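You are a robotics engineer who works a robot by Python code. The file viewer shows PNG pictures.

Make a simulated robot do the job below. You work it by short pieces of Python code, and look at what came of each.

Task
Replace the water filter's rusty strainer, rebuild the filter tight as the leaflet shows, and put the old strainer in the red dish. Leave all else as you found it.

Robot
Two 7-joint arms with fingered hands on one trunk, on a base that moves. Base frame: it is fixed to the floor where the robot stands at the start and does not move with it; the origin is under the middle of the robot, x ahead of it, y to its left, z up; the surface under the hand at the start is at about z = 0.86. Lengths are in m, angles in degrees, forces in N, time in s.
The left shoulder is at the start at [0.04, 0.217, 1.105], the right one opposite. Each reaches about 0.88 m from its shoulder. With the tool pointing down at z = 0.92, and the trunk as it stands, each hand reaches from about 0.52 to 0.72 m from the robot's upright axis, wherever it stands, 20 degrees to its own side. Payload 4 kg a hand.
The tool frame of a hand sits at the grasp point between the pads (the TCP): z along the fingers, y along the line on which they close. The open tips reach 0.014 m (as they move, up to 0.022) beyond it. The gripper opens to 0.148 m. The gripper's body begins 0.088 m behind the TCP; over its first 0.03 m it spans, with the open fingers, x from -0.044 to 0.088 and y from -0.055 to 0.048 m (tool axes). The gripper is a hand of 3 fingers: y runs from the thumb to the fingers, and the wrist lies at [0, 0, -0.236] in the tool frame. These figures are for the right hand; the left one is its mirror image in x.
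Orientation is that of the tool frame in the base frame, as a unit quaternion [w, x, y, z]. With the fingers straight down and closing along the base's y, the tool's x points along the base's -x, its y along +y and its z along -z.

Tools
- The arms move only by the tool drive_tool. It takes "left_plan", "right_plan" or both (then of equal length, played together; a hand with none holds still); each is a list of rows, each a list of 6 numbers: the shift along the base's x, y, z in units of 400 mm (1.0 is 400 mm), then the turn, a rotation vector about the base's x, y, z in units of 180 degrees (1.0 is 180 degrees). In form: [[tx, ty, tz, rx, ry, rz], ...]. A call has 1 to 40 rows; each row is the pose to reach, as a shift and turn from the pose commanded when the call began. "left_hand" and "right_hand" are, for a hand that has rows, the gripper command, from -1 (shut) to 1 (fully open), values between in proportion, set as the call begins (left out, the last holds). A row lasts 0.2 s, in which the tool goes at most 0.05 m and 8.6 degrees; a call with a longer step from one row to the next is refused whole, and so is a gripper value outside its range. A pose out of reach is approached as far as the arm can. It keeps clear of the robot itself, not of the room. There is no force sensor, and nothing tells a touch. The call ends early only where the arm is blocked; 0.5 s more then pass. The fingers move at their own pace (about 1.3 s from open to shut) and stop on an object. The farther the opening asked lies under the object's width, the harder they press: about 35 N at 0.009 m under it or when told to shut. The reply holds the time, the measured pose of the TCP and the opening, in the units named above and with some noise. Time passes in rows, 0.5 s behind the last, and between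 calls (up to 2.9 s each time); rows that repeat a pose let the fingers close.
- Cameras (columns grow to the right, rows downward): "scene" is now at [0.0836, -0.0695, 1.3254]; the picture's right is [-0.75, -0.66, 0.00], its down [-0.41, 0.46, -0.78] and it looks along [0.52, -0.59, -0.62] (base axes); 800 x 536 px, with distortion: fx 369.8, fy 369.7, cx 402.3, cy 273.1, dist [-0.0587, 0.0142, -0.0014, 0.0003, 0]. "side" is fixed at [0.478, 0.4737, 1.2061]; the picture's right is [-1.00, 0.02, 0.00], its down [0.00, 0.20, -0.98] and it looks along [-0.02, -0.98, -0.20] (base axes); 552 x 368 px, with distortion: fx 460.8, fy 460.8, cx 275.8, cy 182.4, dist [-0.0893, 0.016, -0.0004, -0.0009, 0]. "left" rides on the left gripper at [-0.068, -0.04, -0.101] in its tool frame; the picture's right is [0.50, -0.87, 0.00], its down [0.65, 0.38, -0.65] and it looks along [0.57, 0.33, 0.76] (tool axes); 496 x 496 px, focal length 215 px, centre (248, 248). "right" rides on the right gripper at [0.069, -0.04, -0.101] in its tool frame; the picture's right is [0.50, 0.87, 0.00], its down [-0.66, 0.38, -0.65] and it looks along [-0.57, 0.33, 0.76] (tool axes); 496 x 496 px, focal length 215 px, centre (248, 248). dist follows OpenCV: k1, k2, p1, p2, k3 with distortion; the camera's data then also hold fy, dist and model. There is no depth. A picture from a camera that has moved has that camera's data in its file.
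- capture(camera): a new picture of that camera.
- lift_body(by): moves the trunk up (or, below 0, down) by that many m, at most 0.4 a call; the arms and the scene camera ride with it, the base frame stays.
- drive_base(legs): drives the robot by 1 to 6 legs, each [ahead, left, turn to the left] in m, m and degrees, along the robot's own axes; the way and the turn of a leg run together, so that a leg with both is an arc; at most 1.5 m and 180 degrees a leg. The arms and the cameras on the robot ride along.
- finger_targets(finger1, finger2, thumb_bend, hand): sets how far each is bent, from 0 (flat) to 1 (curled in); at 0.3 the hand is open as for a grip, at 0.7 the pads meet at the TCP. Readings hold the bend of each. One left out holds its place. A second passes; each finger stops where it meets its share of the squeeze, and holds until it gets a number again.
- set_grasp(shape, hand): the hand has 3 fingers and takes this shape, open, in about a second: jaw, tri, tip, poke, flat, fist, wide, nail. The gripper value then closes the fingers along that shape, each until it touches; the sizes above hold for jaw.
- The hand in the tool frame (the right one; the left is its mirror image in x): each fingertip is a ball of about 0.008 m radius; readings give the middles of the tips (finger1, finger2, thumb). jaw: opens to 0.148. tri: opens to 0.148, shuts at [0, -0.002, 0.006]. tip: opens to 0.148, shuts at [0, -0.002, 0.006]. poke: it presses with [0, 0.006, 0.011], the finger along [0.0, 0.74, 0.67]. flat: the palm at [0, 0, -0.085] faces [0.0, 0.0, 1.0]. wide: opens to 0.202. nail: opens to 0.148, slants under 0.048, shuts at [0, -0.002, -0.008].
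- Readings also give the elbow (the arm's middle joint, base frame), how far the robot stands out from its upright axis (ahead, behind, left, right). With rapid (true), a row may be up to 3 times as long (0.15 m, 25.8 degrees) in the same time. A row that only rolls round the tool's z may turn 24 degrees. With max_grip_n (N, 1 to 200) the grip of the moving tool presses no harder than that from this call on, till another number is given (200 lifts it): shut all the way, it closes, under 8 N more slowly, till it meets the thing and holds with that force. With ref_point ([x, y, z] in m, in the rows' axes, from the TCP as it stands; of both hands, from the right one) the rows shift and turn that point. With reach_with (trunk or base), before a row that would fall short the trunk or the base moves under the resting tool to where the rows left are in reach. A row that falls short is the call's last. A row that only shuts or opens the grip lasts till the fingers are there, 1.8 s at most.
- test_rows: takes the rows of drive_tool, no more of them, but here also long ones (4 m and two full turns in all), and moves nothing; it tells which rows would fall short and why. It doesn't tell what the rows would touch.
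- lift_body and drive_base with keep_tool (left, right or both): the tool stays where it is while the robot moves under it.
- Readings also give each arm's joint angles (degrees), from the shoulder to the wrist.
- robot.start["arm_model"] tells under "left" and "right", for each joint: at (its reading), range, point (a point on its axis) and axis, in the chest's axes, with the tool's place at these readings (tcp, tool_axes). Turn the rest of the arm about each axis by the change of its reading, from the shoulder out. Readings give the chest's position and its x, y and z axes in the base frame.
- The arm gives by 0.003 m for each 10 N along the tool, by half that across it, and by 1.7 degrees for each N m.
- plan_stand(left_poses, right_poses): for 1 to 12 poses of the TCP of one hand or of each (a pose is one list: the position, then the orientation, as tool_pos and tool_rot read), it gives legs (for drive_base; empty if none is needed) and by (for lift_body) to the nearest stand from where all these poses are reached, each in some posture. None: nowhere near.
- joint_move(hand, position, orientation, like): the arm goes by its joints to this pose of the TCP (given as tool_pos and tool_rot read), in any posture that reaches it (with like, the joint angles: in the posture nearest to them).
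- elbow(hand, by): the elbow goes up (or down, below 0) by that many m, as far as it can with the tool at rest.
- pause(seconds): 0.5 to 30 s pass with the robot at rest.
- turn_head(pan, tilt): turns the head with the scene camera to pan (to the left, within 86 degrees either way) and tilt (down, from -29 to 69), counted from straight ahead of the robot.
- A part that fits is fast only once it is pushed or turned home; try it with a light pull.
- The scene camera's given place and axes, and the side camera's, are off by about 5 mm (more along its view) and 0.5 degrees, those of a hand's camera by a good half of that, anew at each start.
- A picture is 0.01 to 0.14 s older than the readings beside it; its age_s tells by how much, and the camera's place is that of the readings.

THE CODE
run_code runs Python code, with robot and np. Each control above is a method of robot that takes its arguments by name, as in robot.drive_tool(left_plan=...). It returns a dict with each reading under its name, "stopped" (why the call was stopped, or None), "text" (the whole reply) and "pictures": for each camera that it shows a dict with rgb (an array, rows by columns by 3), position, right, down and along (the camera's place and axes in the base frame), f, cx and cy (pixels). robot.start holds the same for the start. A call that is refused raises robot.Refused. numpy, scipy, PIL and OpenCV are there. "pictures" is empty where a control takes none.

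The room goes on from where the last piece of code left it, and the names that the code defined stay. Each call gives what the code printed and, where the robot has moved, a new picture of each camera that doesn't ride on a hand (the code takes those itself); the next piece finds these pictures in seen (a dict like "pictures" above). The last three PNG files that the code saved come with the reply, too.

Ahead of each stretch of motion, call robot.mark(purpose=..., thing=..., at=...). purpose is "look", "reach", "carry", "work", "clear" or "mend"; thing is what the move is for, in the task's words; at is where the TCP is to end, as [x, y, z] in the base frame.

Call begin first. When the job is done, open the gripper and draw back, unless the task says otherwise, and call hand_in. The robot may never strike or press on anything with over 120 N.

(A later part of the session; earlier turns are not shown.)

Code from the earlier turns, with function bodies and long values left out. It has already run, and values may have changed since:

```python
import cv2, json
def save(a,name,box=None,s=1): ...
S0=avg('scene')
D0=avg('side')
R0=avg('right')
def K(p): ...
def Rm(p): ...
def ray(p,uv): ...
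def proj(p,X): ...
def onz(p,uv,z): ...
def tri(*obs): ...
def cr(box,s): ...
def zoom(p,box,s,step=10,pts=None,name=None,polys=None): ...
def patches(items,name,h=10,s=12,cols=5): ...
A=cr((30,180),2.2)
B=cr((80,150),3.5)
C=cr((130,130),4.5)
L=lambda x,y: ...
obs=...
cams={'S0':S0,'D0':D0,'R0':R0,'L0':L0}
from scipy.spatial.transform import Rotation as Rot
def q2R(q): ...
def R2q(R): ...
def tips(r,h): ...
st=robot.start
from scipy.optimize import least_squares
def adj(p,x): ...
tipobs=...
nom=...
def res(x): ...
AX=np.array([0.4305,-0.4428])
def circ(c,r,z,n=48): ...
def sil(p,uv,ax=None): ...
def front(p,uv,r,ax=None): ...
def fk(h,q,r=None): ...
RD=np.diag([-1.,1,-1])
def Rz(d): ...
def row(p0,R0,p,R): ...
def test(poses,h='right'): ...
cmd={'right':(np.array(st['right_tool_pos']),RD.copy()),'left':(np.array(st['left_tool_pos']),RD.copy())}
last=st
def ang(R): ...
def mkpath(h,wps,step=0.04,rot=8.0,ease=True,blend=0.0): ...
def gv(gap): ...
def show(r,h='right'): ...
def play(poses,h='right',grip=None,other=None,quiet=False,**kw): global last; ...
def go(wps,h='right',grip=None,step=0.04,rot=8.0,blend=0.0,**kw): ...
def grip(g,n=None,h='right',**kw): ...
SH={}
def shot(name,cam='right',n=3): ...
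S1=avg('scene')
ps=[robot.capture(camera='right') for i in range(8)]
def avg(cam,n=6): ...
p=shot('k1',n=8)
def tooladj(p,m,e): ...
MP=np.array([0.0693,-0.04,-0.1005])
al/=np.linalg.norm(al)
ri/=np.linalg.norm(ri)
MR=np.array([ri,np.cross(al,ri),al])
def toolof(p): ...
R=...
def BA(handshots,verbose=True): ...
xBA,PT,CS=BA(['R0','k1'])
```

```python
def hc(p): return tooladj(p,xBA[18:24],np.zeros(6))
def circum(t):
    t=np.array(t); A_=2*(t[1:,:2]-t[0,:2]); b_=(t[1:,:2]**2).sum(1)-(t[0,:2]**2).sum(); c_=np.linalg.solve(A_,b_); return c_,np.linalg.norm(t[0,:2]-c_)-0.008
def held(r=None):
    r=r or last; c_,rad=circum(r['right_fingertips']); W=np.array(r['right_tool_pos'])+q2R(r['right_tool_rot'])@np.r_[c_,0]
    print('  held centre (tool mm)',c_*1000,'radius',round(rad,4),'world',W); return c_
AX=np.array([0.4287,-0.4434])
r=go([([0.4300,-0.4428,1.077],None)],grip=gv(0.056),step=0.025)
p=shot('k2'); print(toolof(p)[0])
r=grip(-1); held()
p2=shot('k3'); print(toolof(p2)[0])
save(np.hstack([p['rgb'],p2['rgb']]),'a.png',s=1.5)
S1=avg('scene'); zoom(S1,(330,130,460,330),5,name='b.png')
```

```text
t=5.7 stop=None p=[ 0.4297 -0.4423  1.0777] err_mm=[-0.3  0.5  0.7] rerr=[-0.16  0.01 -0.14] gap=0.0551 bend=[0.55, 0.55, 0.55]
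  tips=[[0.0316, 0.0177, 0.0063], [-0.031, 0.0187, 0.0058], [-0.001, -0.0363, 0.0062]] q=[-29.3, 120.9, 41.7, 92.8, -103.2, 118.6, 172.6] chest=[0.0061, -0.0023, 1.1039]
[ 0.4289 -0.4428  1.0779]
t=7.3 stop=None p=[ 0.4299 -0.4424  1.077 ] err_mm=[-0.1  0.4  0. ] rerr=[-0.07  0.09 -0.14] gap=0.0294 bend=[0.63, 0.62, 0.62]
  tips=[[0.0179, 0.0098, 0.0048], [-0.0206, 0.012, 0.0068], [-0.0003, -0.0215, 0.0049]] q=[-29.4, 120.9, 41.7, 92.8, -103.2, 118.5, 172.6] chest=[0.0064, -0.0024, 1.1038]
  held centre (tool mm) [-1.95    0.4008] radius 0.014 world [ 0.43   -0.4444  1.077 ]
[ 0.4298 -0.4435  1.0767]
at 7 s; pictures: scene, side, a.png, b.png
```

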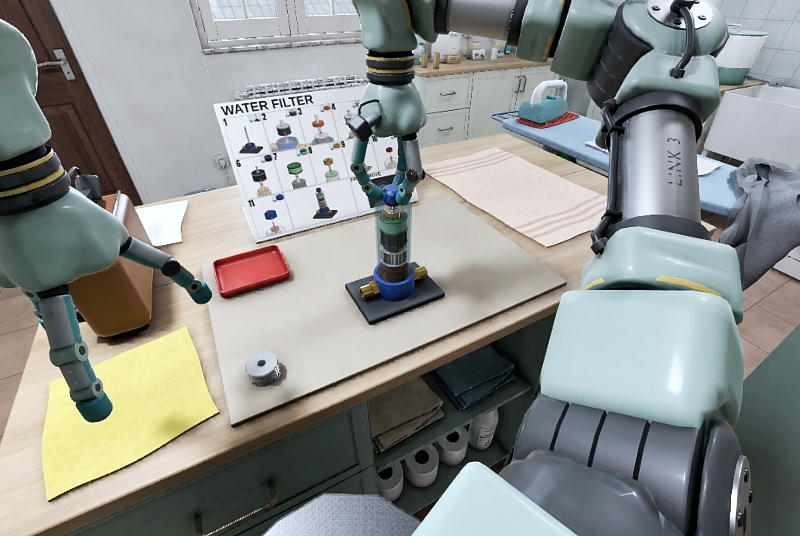

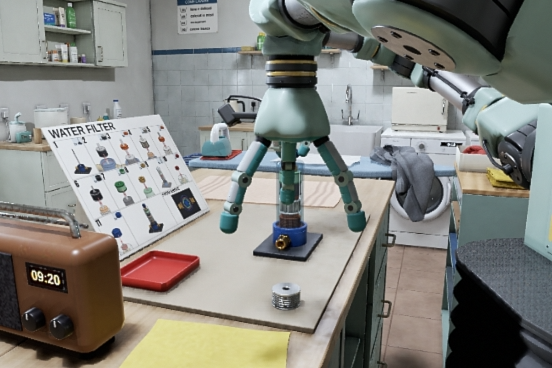

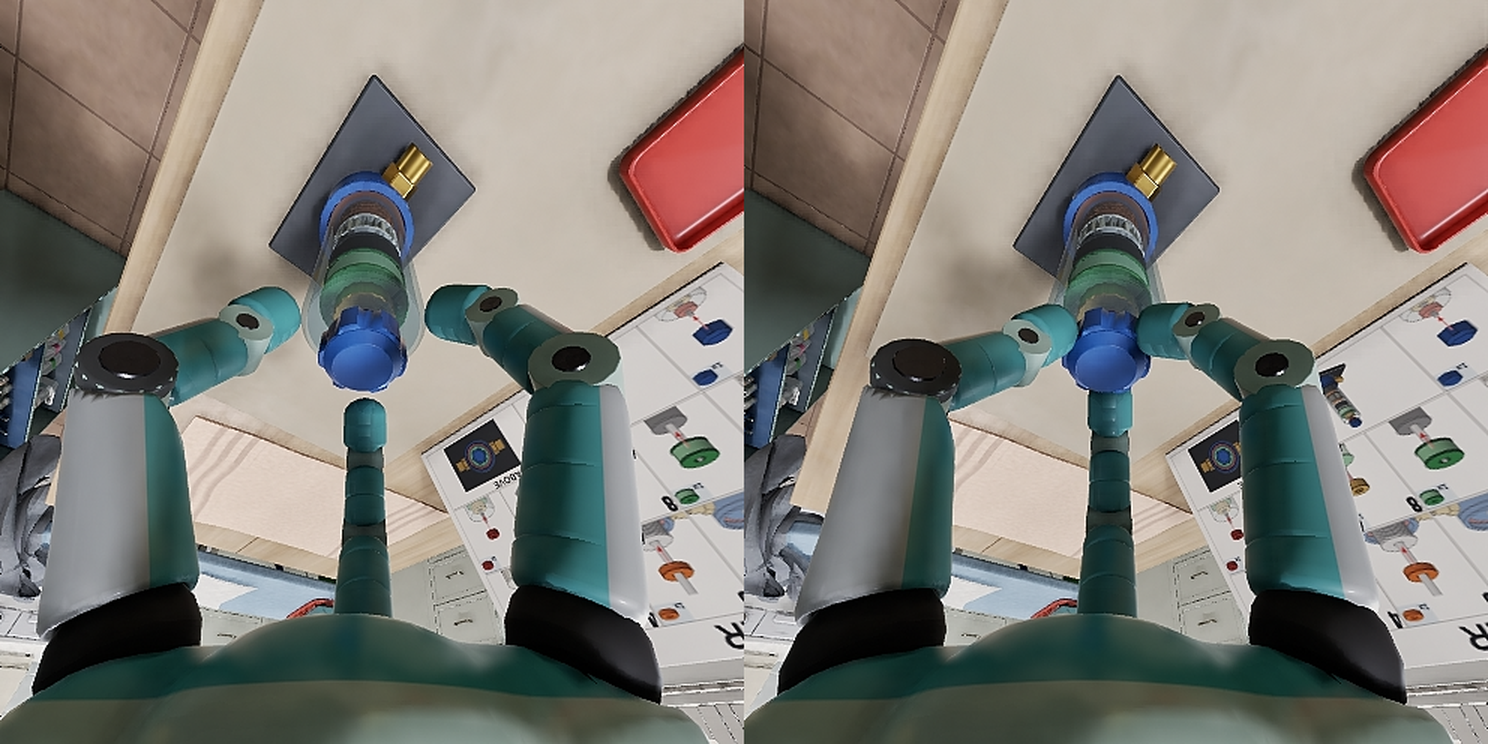

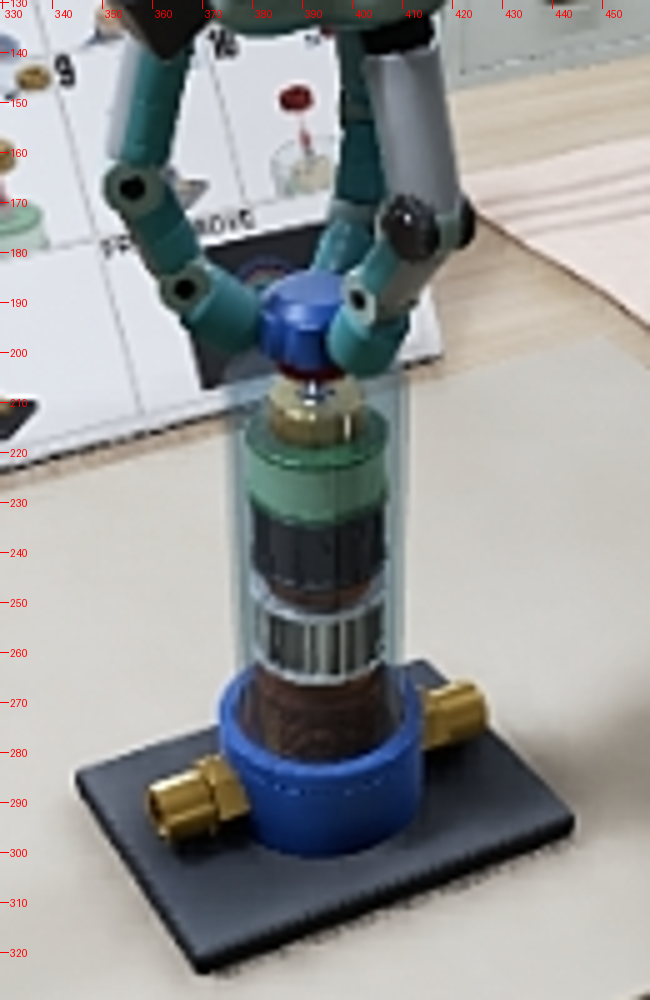

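```python
def yawof(R): M=R@RD.T; return np.degrees(np.arctan2(M[1,0],M[0,0]))
def turn(deg,axis,dz=0.,rate=20.,h='right',ease=True):
    p0,R0_=cmd[h]; e=1.0 if ease else 0; T=abs(deg)/rate; e=min(e,T); n=max(1,int(np.ceil(T+e-1e-6))); u=np.arange(1,n+1)/n*(T+e)
    t=np.where(u<e,u*u/(2*e),np.where(u>T,T-(T+e-u)**2/(2*e),u-e/2))/T if e>0 else u/T
    c_=np.r_[axis,0]; return [(c_+Rz(deg*f)@(p0-c_)+[0,0,dz*f],Rz(deg*f)@R0_) for f in t]
def shift(pa,pb,box):
    g=lambda p:cv2.cvtColor(p['rgb'],cv2.COLOR_RGB2GRAY).astype(np.float32)[box[1]:box[3],box[0]:box[2]]
    W=np.eye(2,3,dtype=np.float32)
    try: cv2.findTransformECC(g(pa),g(pb),W,cv2.MOTION_TRANSLATION,(3,60,1e-5),None,3); return W[:,2].round(2)
    except Exception as e: return 'fail'
def basecheck():
    d=avg('side',3); s=avg('scene',3)
    print('base shift px side',shift(D0,d,(245,243,265,262)),shift(D0,d,(295,248,316,266)),'scene',shift(S0,s,(337,276,356,294)),shift(S0,s,(360,310,382,330)),shift(S0,s,(432,284,452,304)),'ref',shift(S0,s,(222,412,244,432)))
    return s,d
basecheck()
KA=np.array([0.4297,-0.4438])
robot.mark(purpose='work',thing='unscrew the blue knob',at=[0.43,-0.443,1.08])
r=play(turn(16,KA,rate=6)); held()
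s,d=basecheck(); p=shot('k4')
save(np.hstack([SH['k3']['rgb'][130:330,150:350],p['rgb'][130:330,150:350]]),'a.png',s=3.5)
```

```text
base shift px side [-0.02 -0.01] [-0.   -0.03] scene [ 0.26 -0.09] [0.34 0.05] [0.22 0.17] ref [0.3  0.25]
t=8.7 stop=None p=[ 0.4297 -0.4422  1.0771] err_mm=[-0.0127  0.556   0.1   ] rerr=[-0.01  0.16 -0.32] gap=0.0297 bend=[0.64, 0.62, 0.62]
  tips=[[0.0175, 0.0111, 0.0042], [-0.0206, 0.012, 0.0068], [-0.0003, -0.0215, 0.0049]] q=[-28.6, 121.5, 40.0, 92.6, -101.8, 117.4, 156.9] chest=[0.0061, -0.0021, 1.1038]
  held centre (tool mm) [-1.8114  0.4847] radius 0.014 world [ 0.4304 -0.444   1.0771]
base shift px side [-0.02 -0.01] [-0.01 -0.01] scene [ 0.24 -0.08] [0.36 0.07] [0.22 0.17] ref [0.33 0.11]
at 9 s; pictures: scene, side, a.png
```

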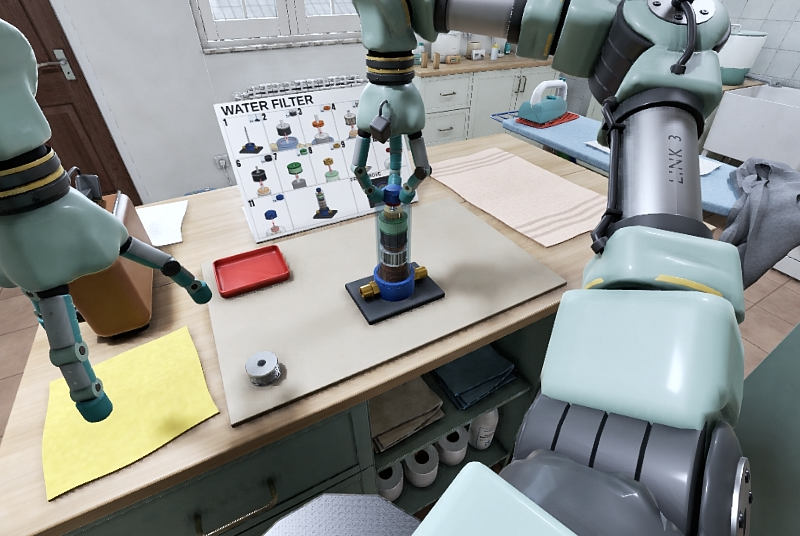

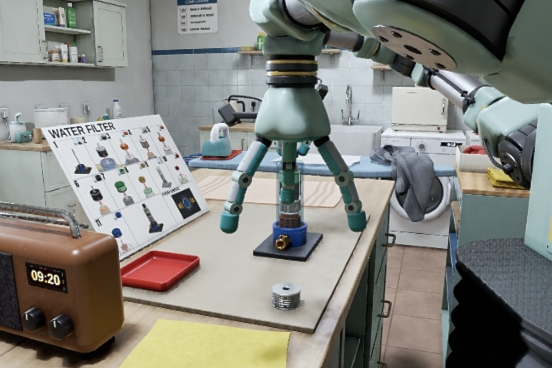

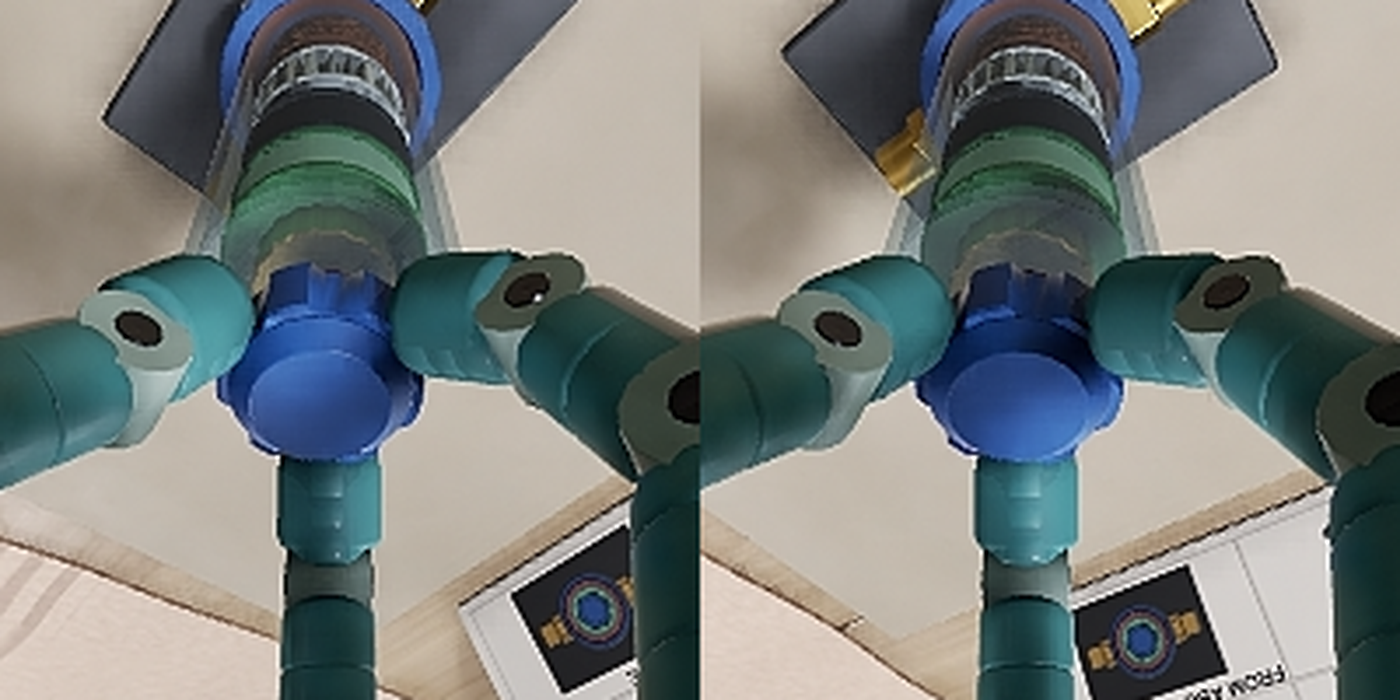

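```python
r=play(turn(144,KA,dz=0.0015,rate=20)); held()
s,d=basecheck(); p=shot('k5'); print(toolof(p)[0])
save(np.hstack([SH['k4']['rgb'][130:330,150:350],p['rgb'][130:330,150:350]]),'a.png',s=3.5)
save(np.hstack([S1['rgb'][165:235,360:425],s['rgb'][165:235,360:425]]),'b.png',s=10)
save(p['rgb'],'c.png',s=2)
```

```text
t=11.2 stop=None p=[ 0.4278 -0.446   1.0773] err_mm=[-1.2761 -1.3629 -1.2   ] rerr=[ 0.24  0.27 -0.16] gap=0.0305 bend=[0.64, 0.62, 0.61]
  tips=[[0.0175, 0.0115, 0.0061], [-0.0198, 0.0109, 0.0058], [-0.0003, -0.0215, 0.0049]] q=[-24.8, 123.6, 33.3, 92.4, -96.6, 112.9, 12.9] chest=[0.0051, -0.0027, 1.103]
  held centre (tool mm) [-0.9725  0.1633] radius 0.0137 world [ 0.4281 -0.4451  1.0773]
base shift px side [ 0. -0.] [-0.05 -0.01] scene [ 0.17 -0.26] [ 0.16 -0.14] [ 0.23 -0.18] ref [-0.15  0.22]
[ 0.4271 -0.4428  1.0779]
at 11 s; pictures: scene, side, a.png, b.png, c.png
```

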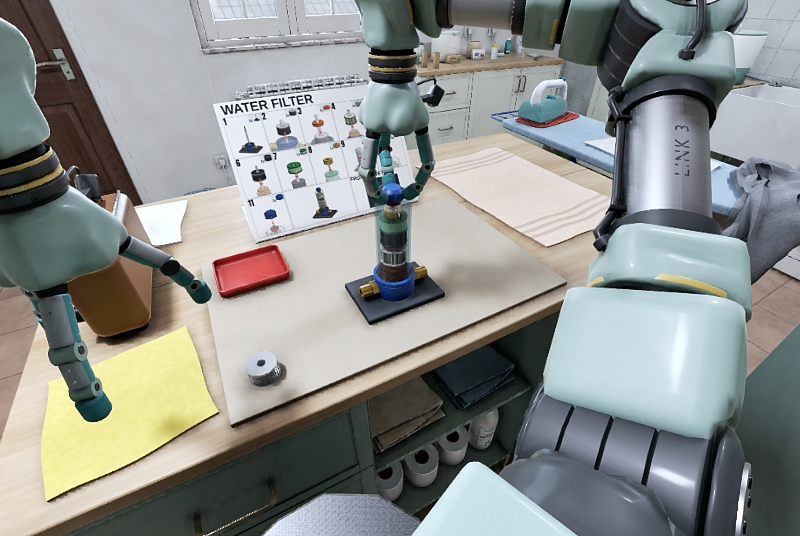

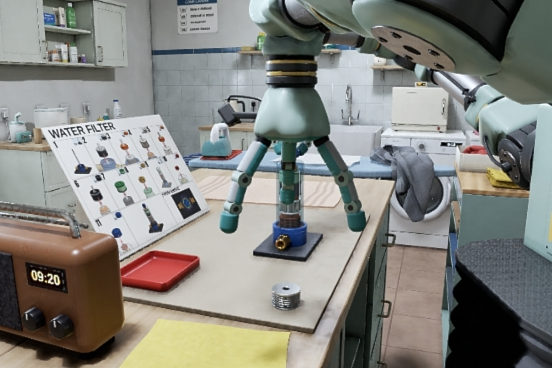

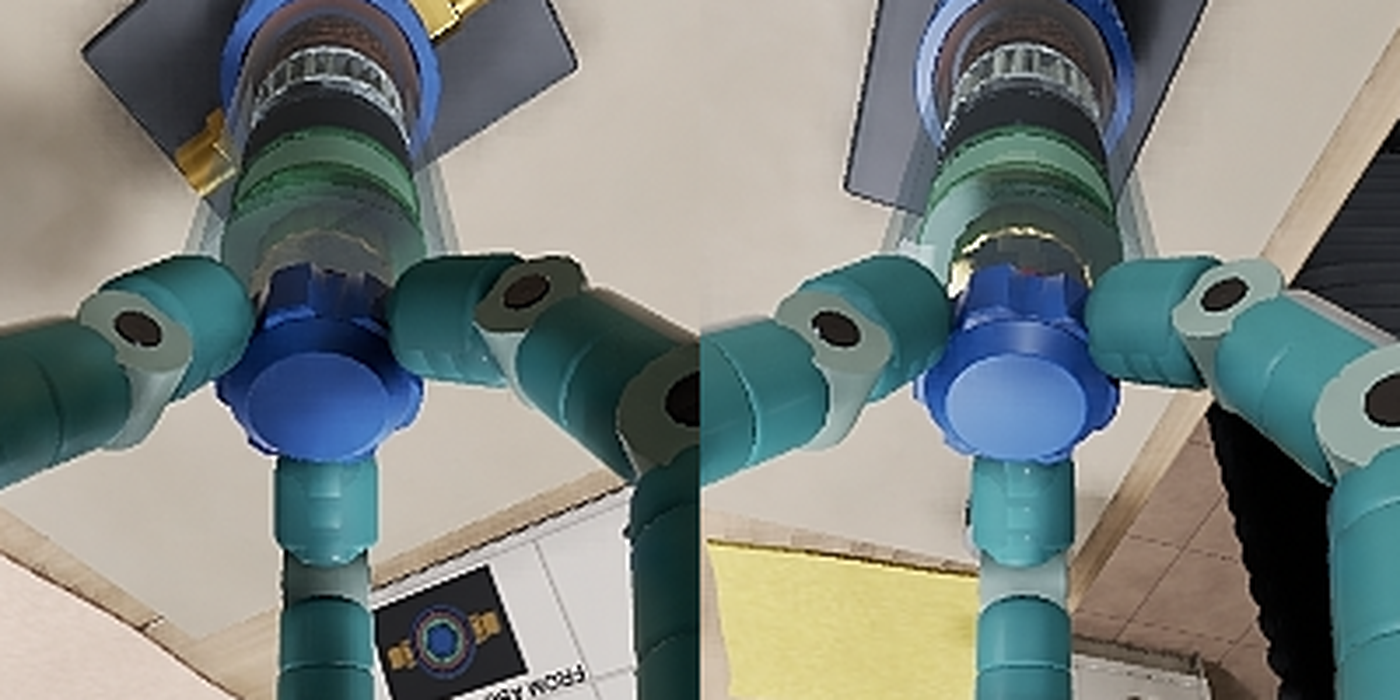

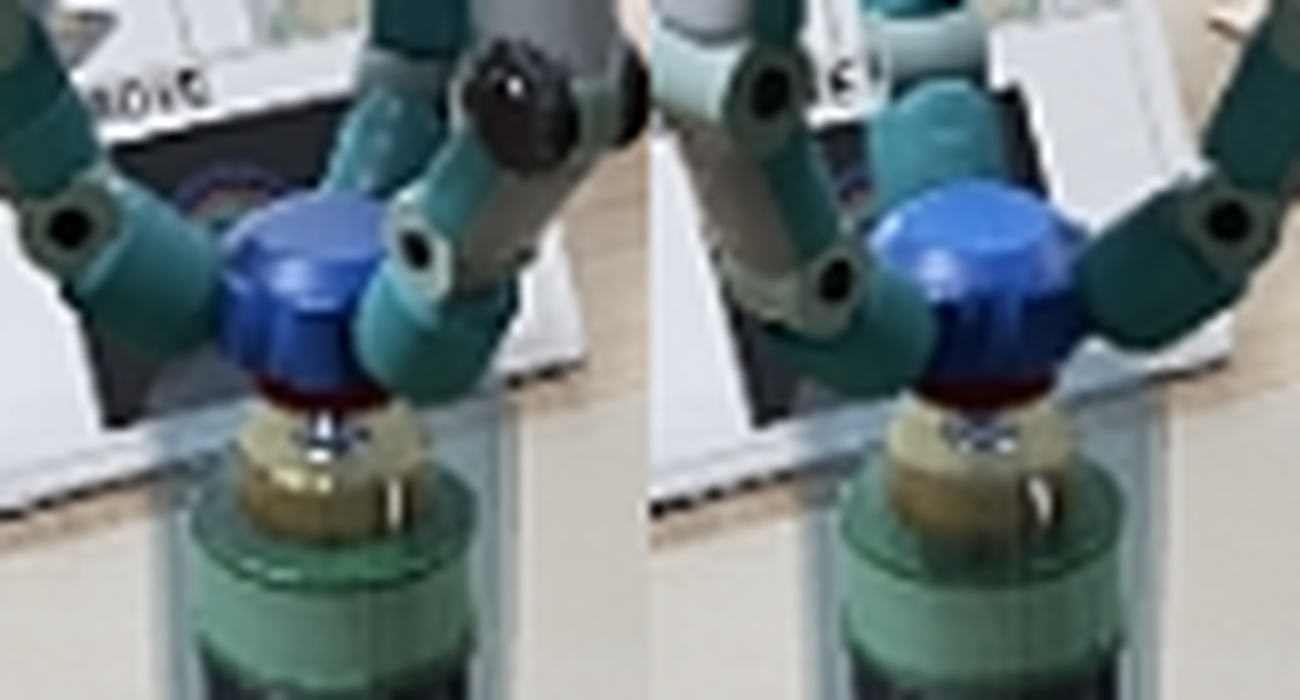

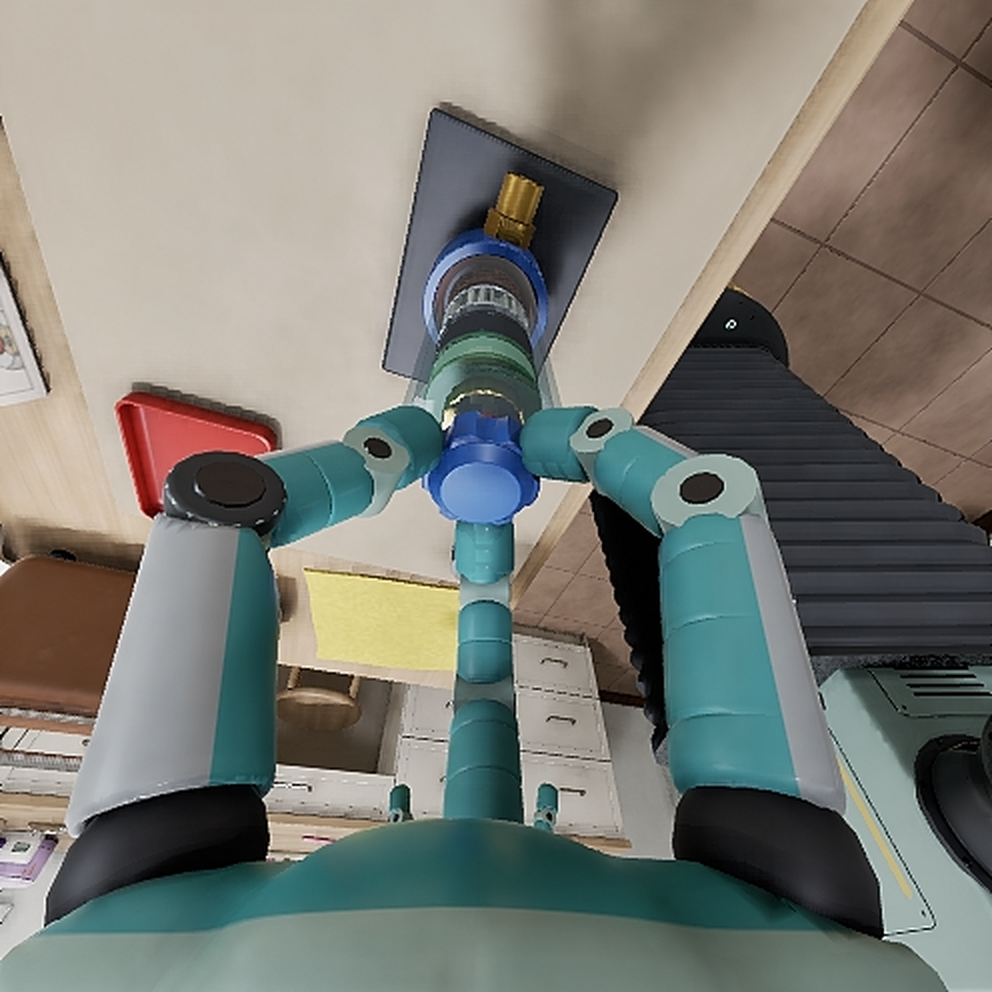

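```python
def trow(poses,h='right'): return robot.test_rows(**{h+'_plan':[row(*cmd[h],p,R) for p,R in poses]})['text']
KA=np.array([0.4297,-0.4440])
ps=turn(170,KA,dz=0.003,rate=22); t=trow(ps); print(t)
if 'every row' in t:
    r=play(ps); held()
    s,d=basecheck(); p=shot('k6'); print(toolof(p)[0])
    save(np.hstack([SH['k5']['rgb'][130:330,150:350],p['rgb'][130:330,150:350]]),'a.png',s=3.5)
    save(np.hstack([S1['rgb'][165:235,360:425],s['rgb'][165:235,360:425]]),'b.png',s=10)
    save(p['rgb'],'c.png',s=2)
```

```text
every row is in reach
right fingertips at the last pose, as now bent (base frame): [[0.448, -0.437, 1.077], [0.424, -0.466, 1.076], [0.412, -0.429, 1.077]]
t=13.7 stop=None p=[ 0.4294 -0.4443  1.0787] err_mm=[-1.0251 -0.8191 -2.8   ] rerr=[-0.05  0.1   0.05] gap=0.0307 bend=[0.64, 0.62, 0.61]
  tips=[[0.0172, 0.0098, 0.0051], [-0.0198, 0.0109, 0.0058], [-0.0003, -0.0215, 0.0049]] q=[-23.1, 125.4, 29.5, 92.6, -93.2, 109.5, -156.5] chest=[0.0057, -0.0024, 1.1054]
  held centre (tool mm) [-1.6143 -0.223 ] radius 0.0133 world [ 0.4282 -0.4454  1.0787]
base shift px side [ 0.02 -0.17] [ 0.05 -0.23] scene [ 0.57 -0.05] [0.97 0.19] [0.7  0.36] ref [0.63 0.55]
[ 0.4293 -0.4422  1.0785]
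at 14 s; pictures: scene, side, a.png, b.png, c.png
```

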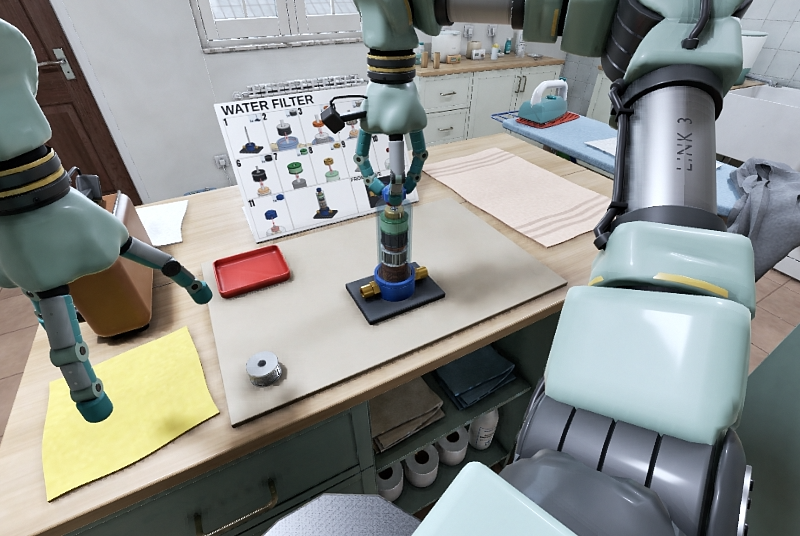

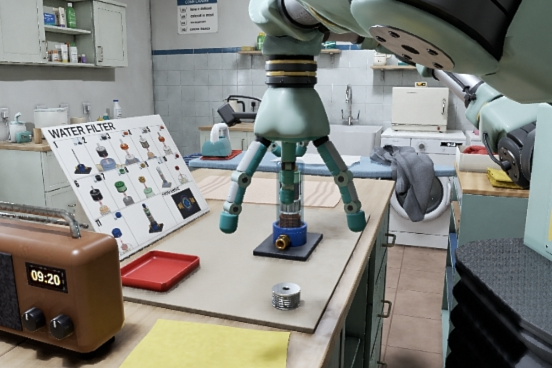

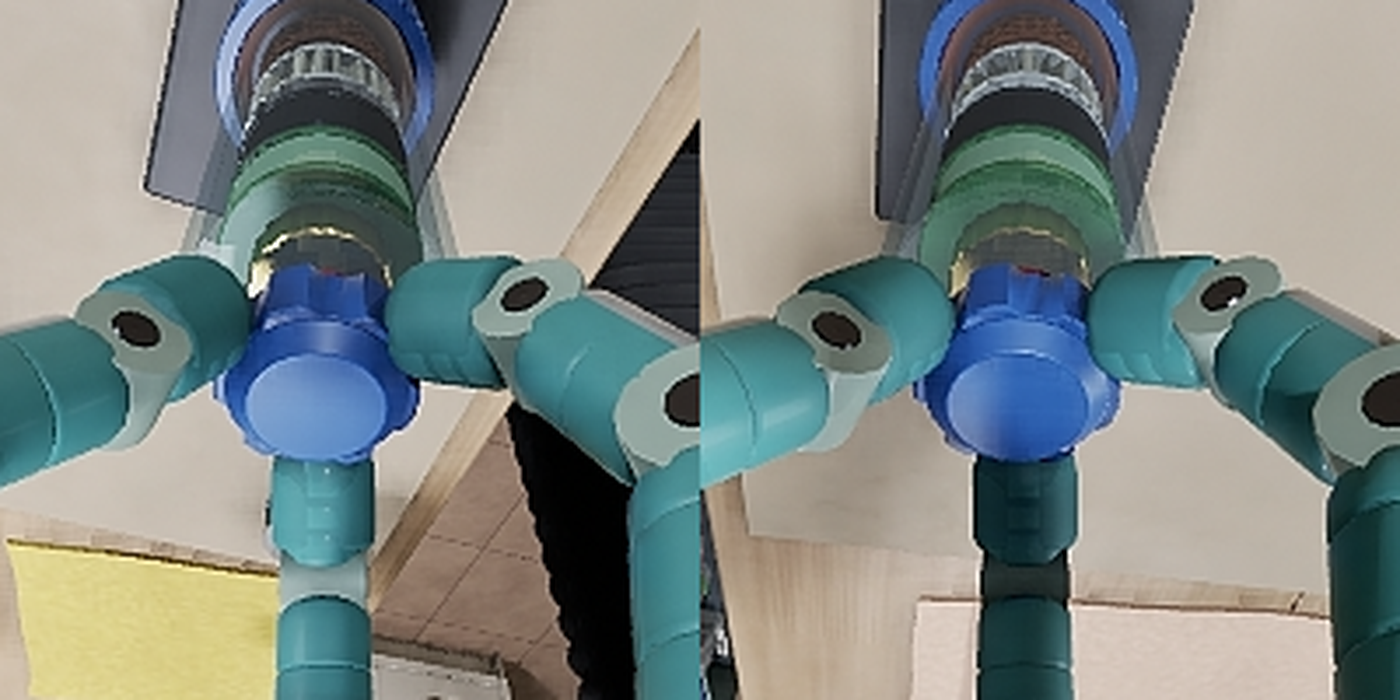

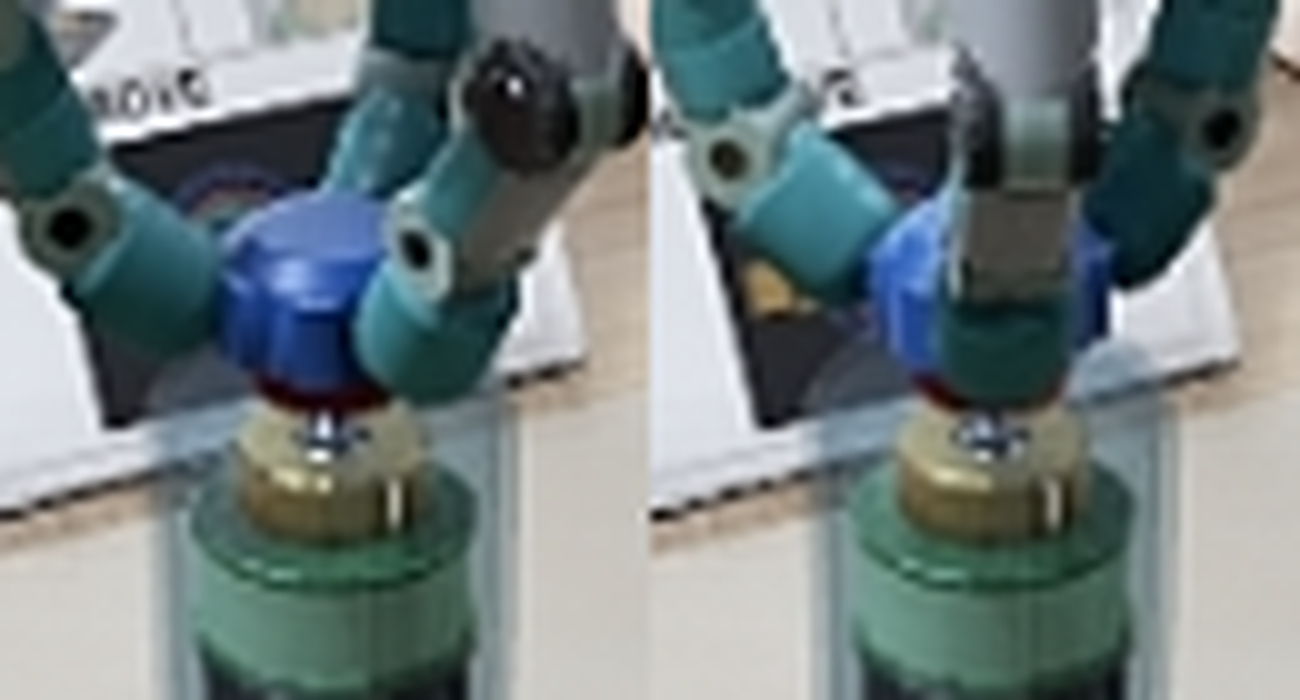

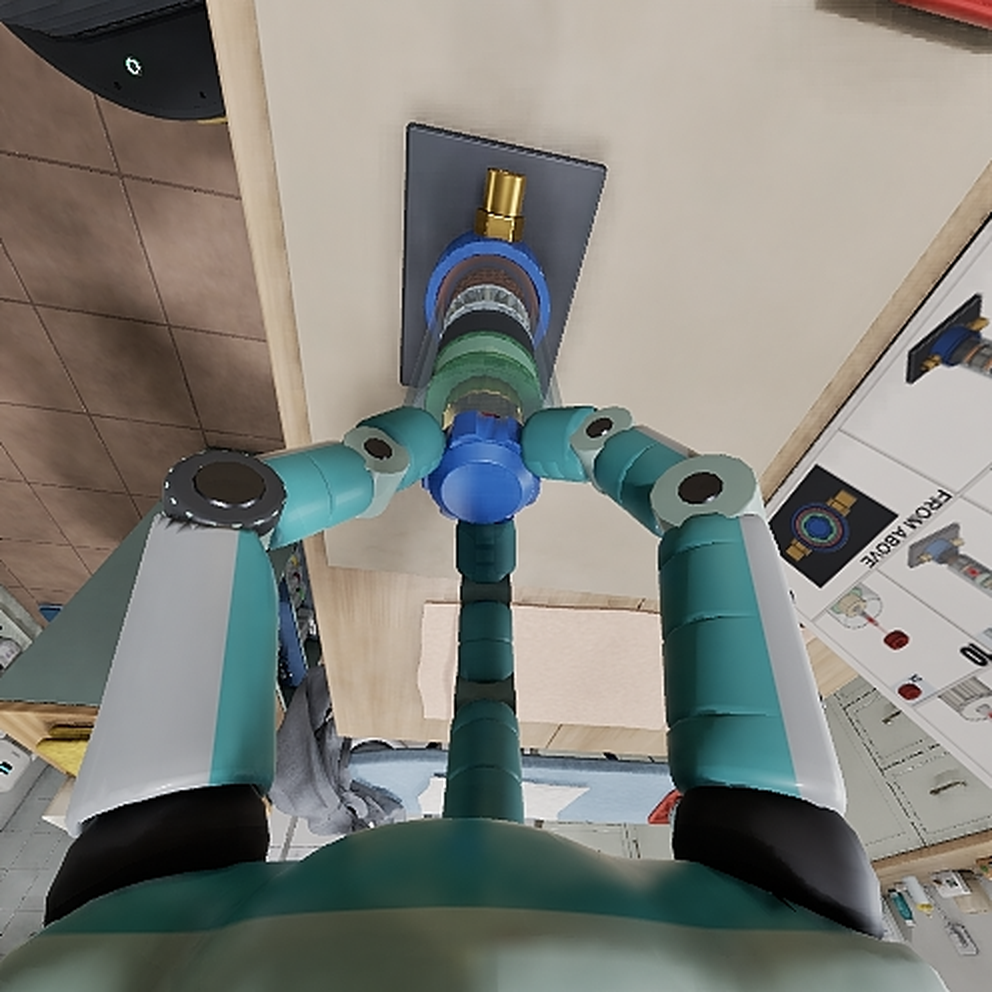

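```python
def rewind(deg,gap,z=None,xy=None,rate=23.5):
    p0,R0_=cmd['right']; p1=p0.copy()
    if z is not None: p1[2]=z
    if xy is not None: p1[:2]=xy
    T=abs(deg)/rate; e=1.; n=int(np.ceil(T+e)); u=np.arange(1,n+1)/n*(T+e)
    t=np.where(u<e,u*u/(2*e),np.where(u>T,T-(T+e-u)**2/(2*e),u-e/2))/T
    return play([(p1,R0_),(p1,R0_)]+[(p1,Rz(deg*f)@R0_) for f in t],grip=gv(gap),quiet=True)
rewind(-300,0.050,z=1.0785,xy=(0.4297,-0.4435)); show(last)
p=shot('k7'); basecheck(); print(toolof(p)[0])
r=grip(-1); held()
r=play(turn(300,np.array([0.4297,-0.4440]),dz=0.0028,rate=23)); held()
s,d=basecheck(); p=shot('k8'); print(toolof(p)[0])
save(np.hstack([SH['k7']['rgb'][130:330,150:350],p['rgb'][130:330,150:350]]),'a.png',s=3.5)
save(np.hstack([S1['rgb'][165:235,360:425],s['rgb'][165:235,360:425]]),'b.png',s=10)
```

```text
t=17.5 stop=None p=[ 0.4295 -0.4433  1.0793] err_mm=[-0.2  0.2  0.8] rerr=[ 0.    0.   -0.46] gap=0.0503 bend=[0.56, 0.56, 0.57]
  tips=[[0.0288, 0.0159, 0.0056], [-0.0287, 0.0165, 0.0052], [0.0002, -0.0328, 0.006]] q=[-27.7, 121.7, 39.1, 92.4, -101.3, 117.0, 142.8] chest=[0.0043, -0.0023, 1.102]
base shift px side [ 0.02 -0.01] [ 0.06 -0.05] scene [ 0.28 -0.06] [0.34 0.06] [0.11 0.29] ref [0.33 0.12]
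[ 0.4283 -0.4432  1.0805]
t=19.5 stop=None p=[ 0.4283 -0.4442  1.0774] err_mm=[-1.4 -0.7 -1.1] rerr=[ 0.16  0.03 -0.21] gap=0.0301 bend=[0.63, 0.62, 0.62]
  tips=[[0.0185, 0.0115, 0.0053], [-0.02, 0.0104, 0.0059], [-0.0001, -0.021, 0.0054]] q=[-27.8, 121.6, 39.0, 92.6, -101.2, 116.9, 142.7] chest=[0.0041, -0.0026, 1.102]
  held centre (tool mm) [-0.4594  0.7781] radius 0.0138 world [ 0.4292 -0.4444  1.0774]
t=22.9 stop=None p=[ 0.4284 -0.442   1.0787] err_mm=[-1.733  1.75  -2.6  ] rerr=[-0.05  0.1   0.05] gap=0.03 bend=[0.63, 0.62, 0.62]
  tips=[[0.0185, 0.0115, 0.0053], [-0.0206, 0.0111, 0.0053], [-0.0002, -0.0202, 0.0049]] q=[-23.3, 125.5, 29.9, 92.6, -93.5, 109.9, -156.5] chest=[0.0044, -0.0026, 1.1021]
  held centre (tool mm) [-0.9509  1.6085] radius 0.0138 world [ 0.429  -0.4438  1.0787]
base shift px side [0.02 0.  ] [ 0.09 -0.1 ] scene [ 0.13 -0.04] [0.25 0.11] [0.24 0.26] ref [0.25 0.35]
[ 0.4272 -0.4433  1.0803]
at 23 s; pictures: scene, side, a.png, b.png
```

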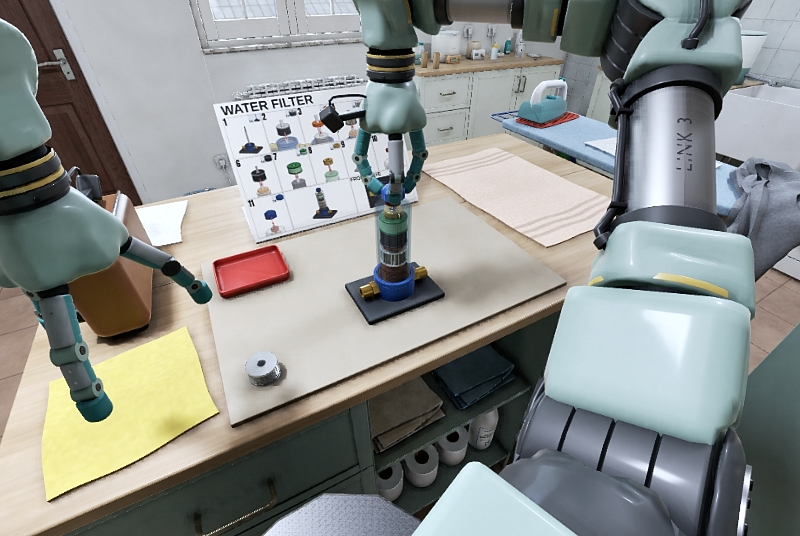

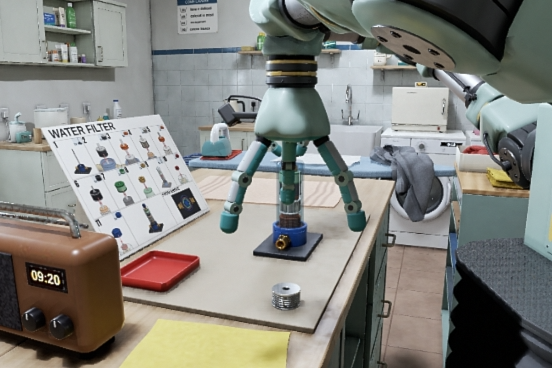

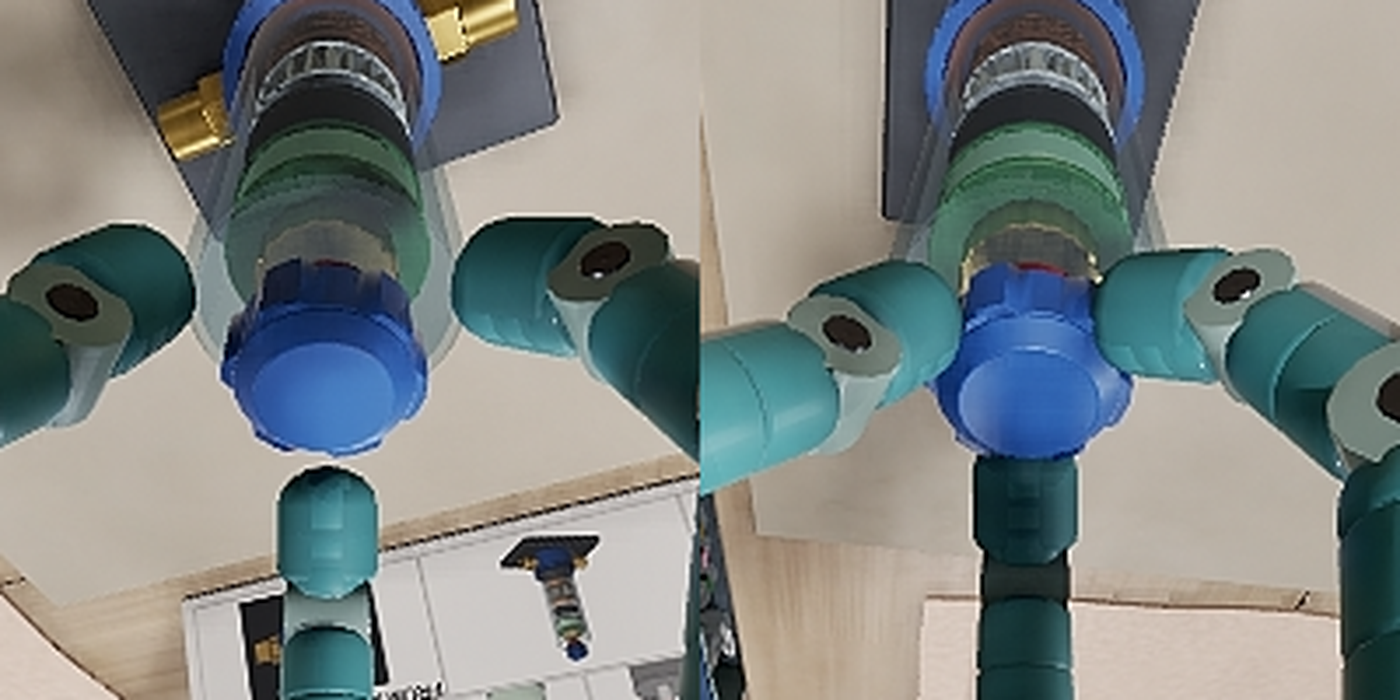

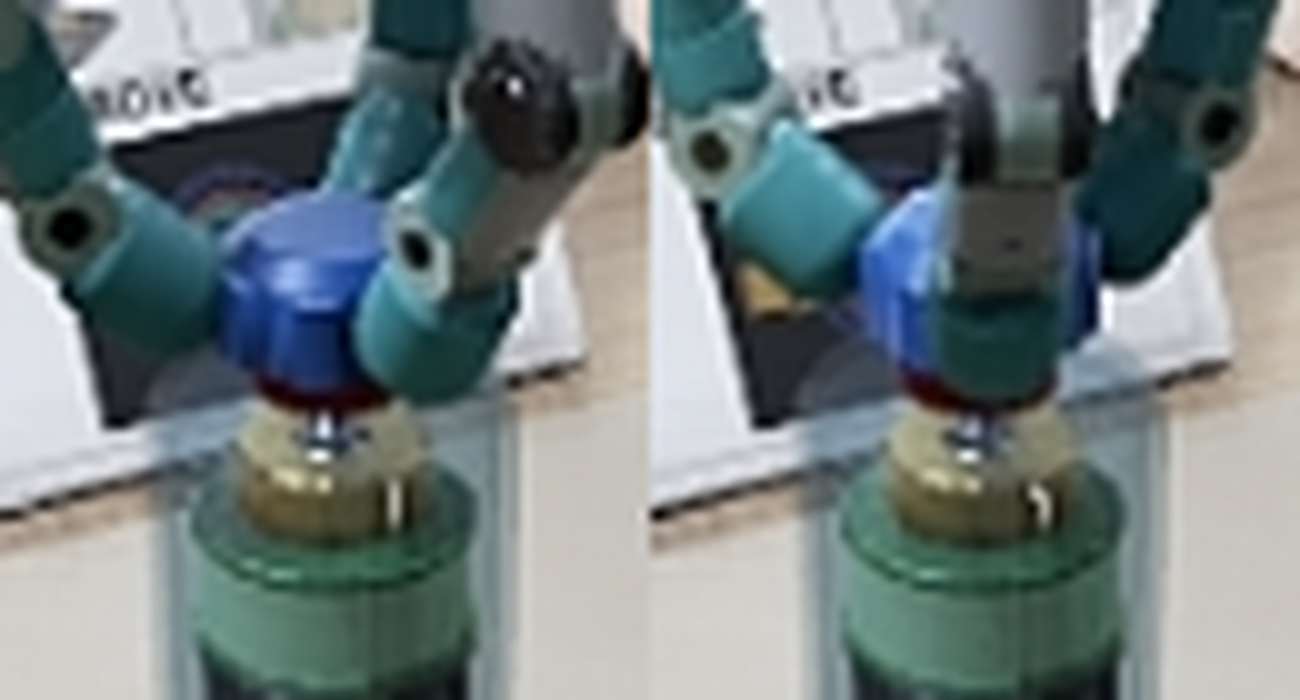

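```python
r=go([(cmd['right'][0]+[0,0,0.0025],None)],step=0.002); held()
s2,d=basecheck(); p=shot('k9'); print(toolof(p)[0])
print('green',shift(SH['k8'],p,(220,160,272,185)),'plate',shift(SH['k8'],p,(195,55,215,75)),shift(SH['k8'],p,(292,72,312,92)),'knob',shift(SH['k8'],p,(222,222,266,262)))
print('hand in scene',shift(s,s2,(368,45,416,85)))
save(np.hstack([SH['k8']['rgb'][130:330,150:350],p['rgb'][130:330,150:350]]),'a.png',s=3.5)
save(np.hstack([s['rgb'][165:235,360:425],s2['rgb'][165:235,360:425]]),'b.png',s=10)
```

```text
t=23.9 stop=None p=[ 0.4294 -0.4426  1.0809] err_mm=[-0.733  1.15  -2.9  ] rerr=[-0.04  0.36  0.05] gap=0.0299 bend=[0.63, 0.62, 0.62]
  tips=[[0.0185, 0.0115, 0.0053], [-0.0191, 0.0118, 0.0051], [-0.0002, -0.0202, 0.0049]] q=[-23.3, 125.6, 29.8, 92.3, -93.4, 110.1, -156.9] chest=[0.0053, -0.0023, 1.1039]
  held centre (tool mm) [-0.3828  1.2734] radius 0.0135 world [ 0.4301 -0.4437  1.0809]
base shift px side [-0.02 -0.03] [ 0.05 -0.29] scene [ 0.38 -0.02] [0.6  0.03] [0.67 0.21] ref [0.55 0.35]
[ 0.4284 -0.4432  1.0809]
green [ 0.13 -0.21] plate [ 0.14 -1.08] [-0.05  0.11] knob [ 0.74 -0.03]
hand in scene [-0.2  -0.73]
at 24 s; pictures: scene, side, a.png, b.png
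```

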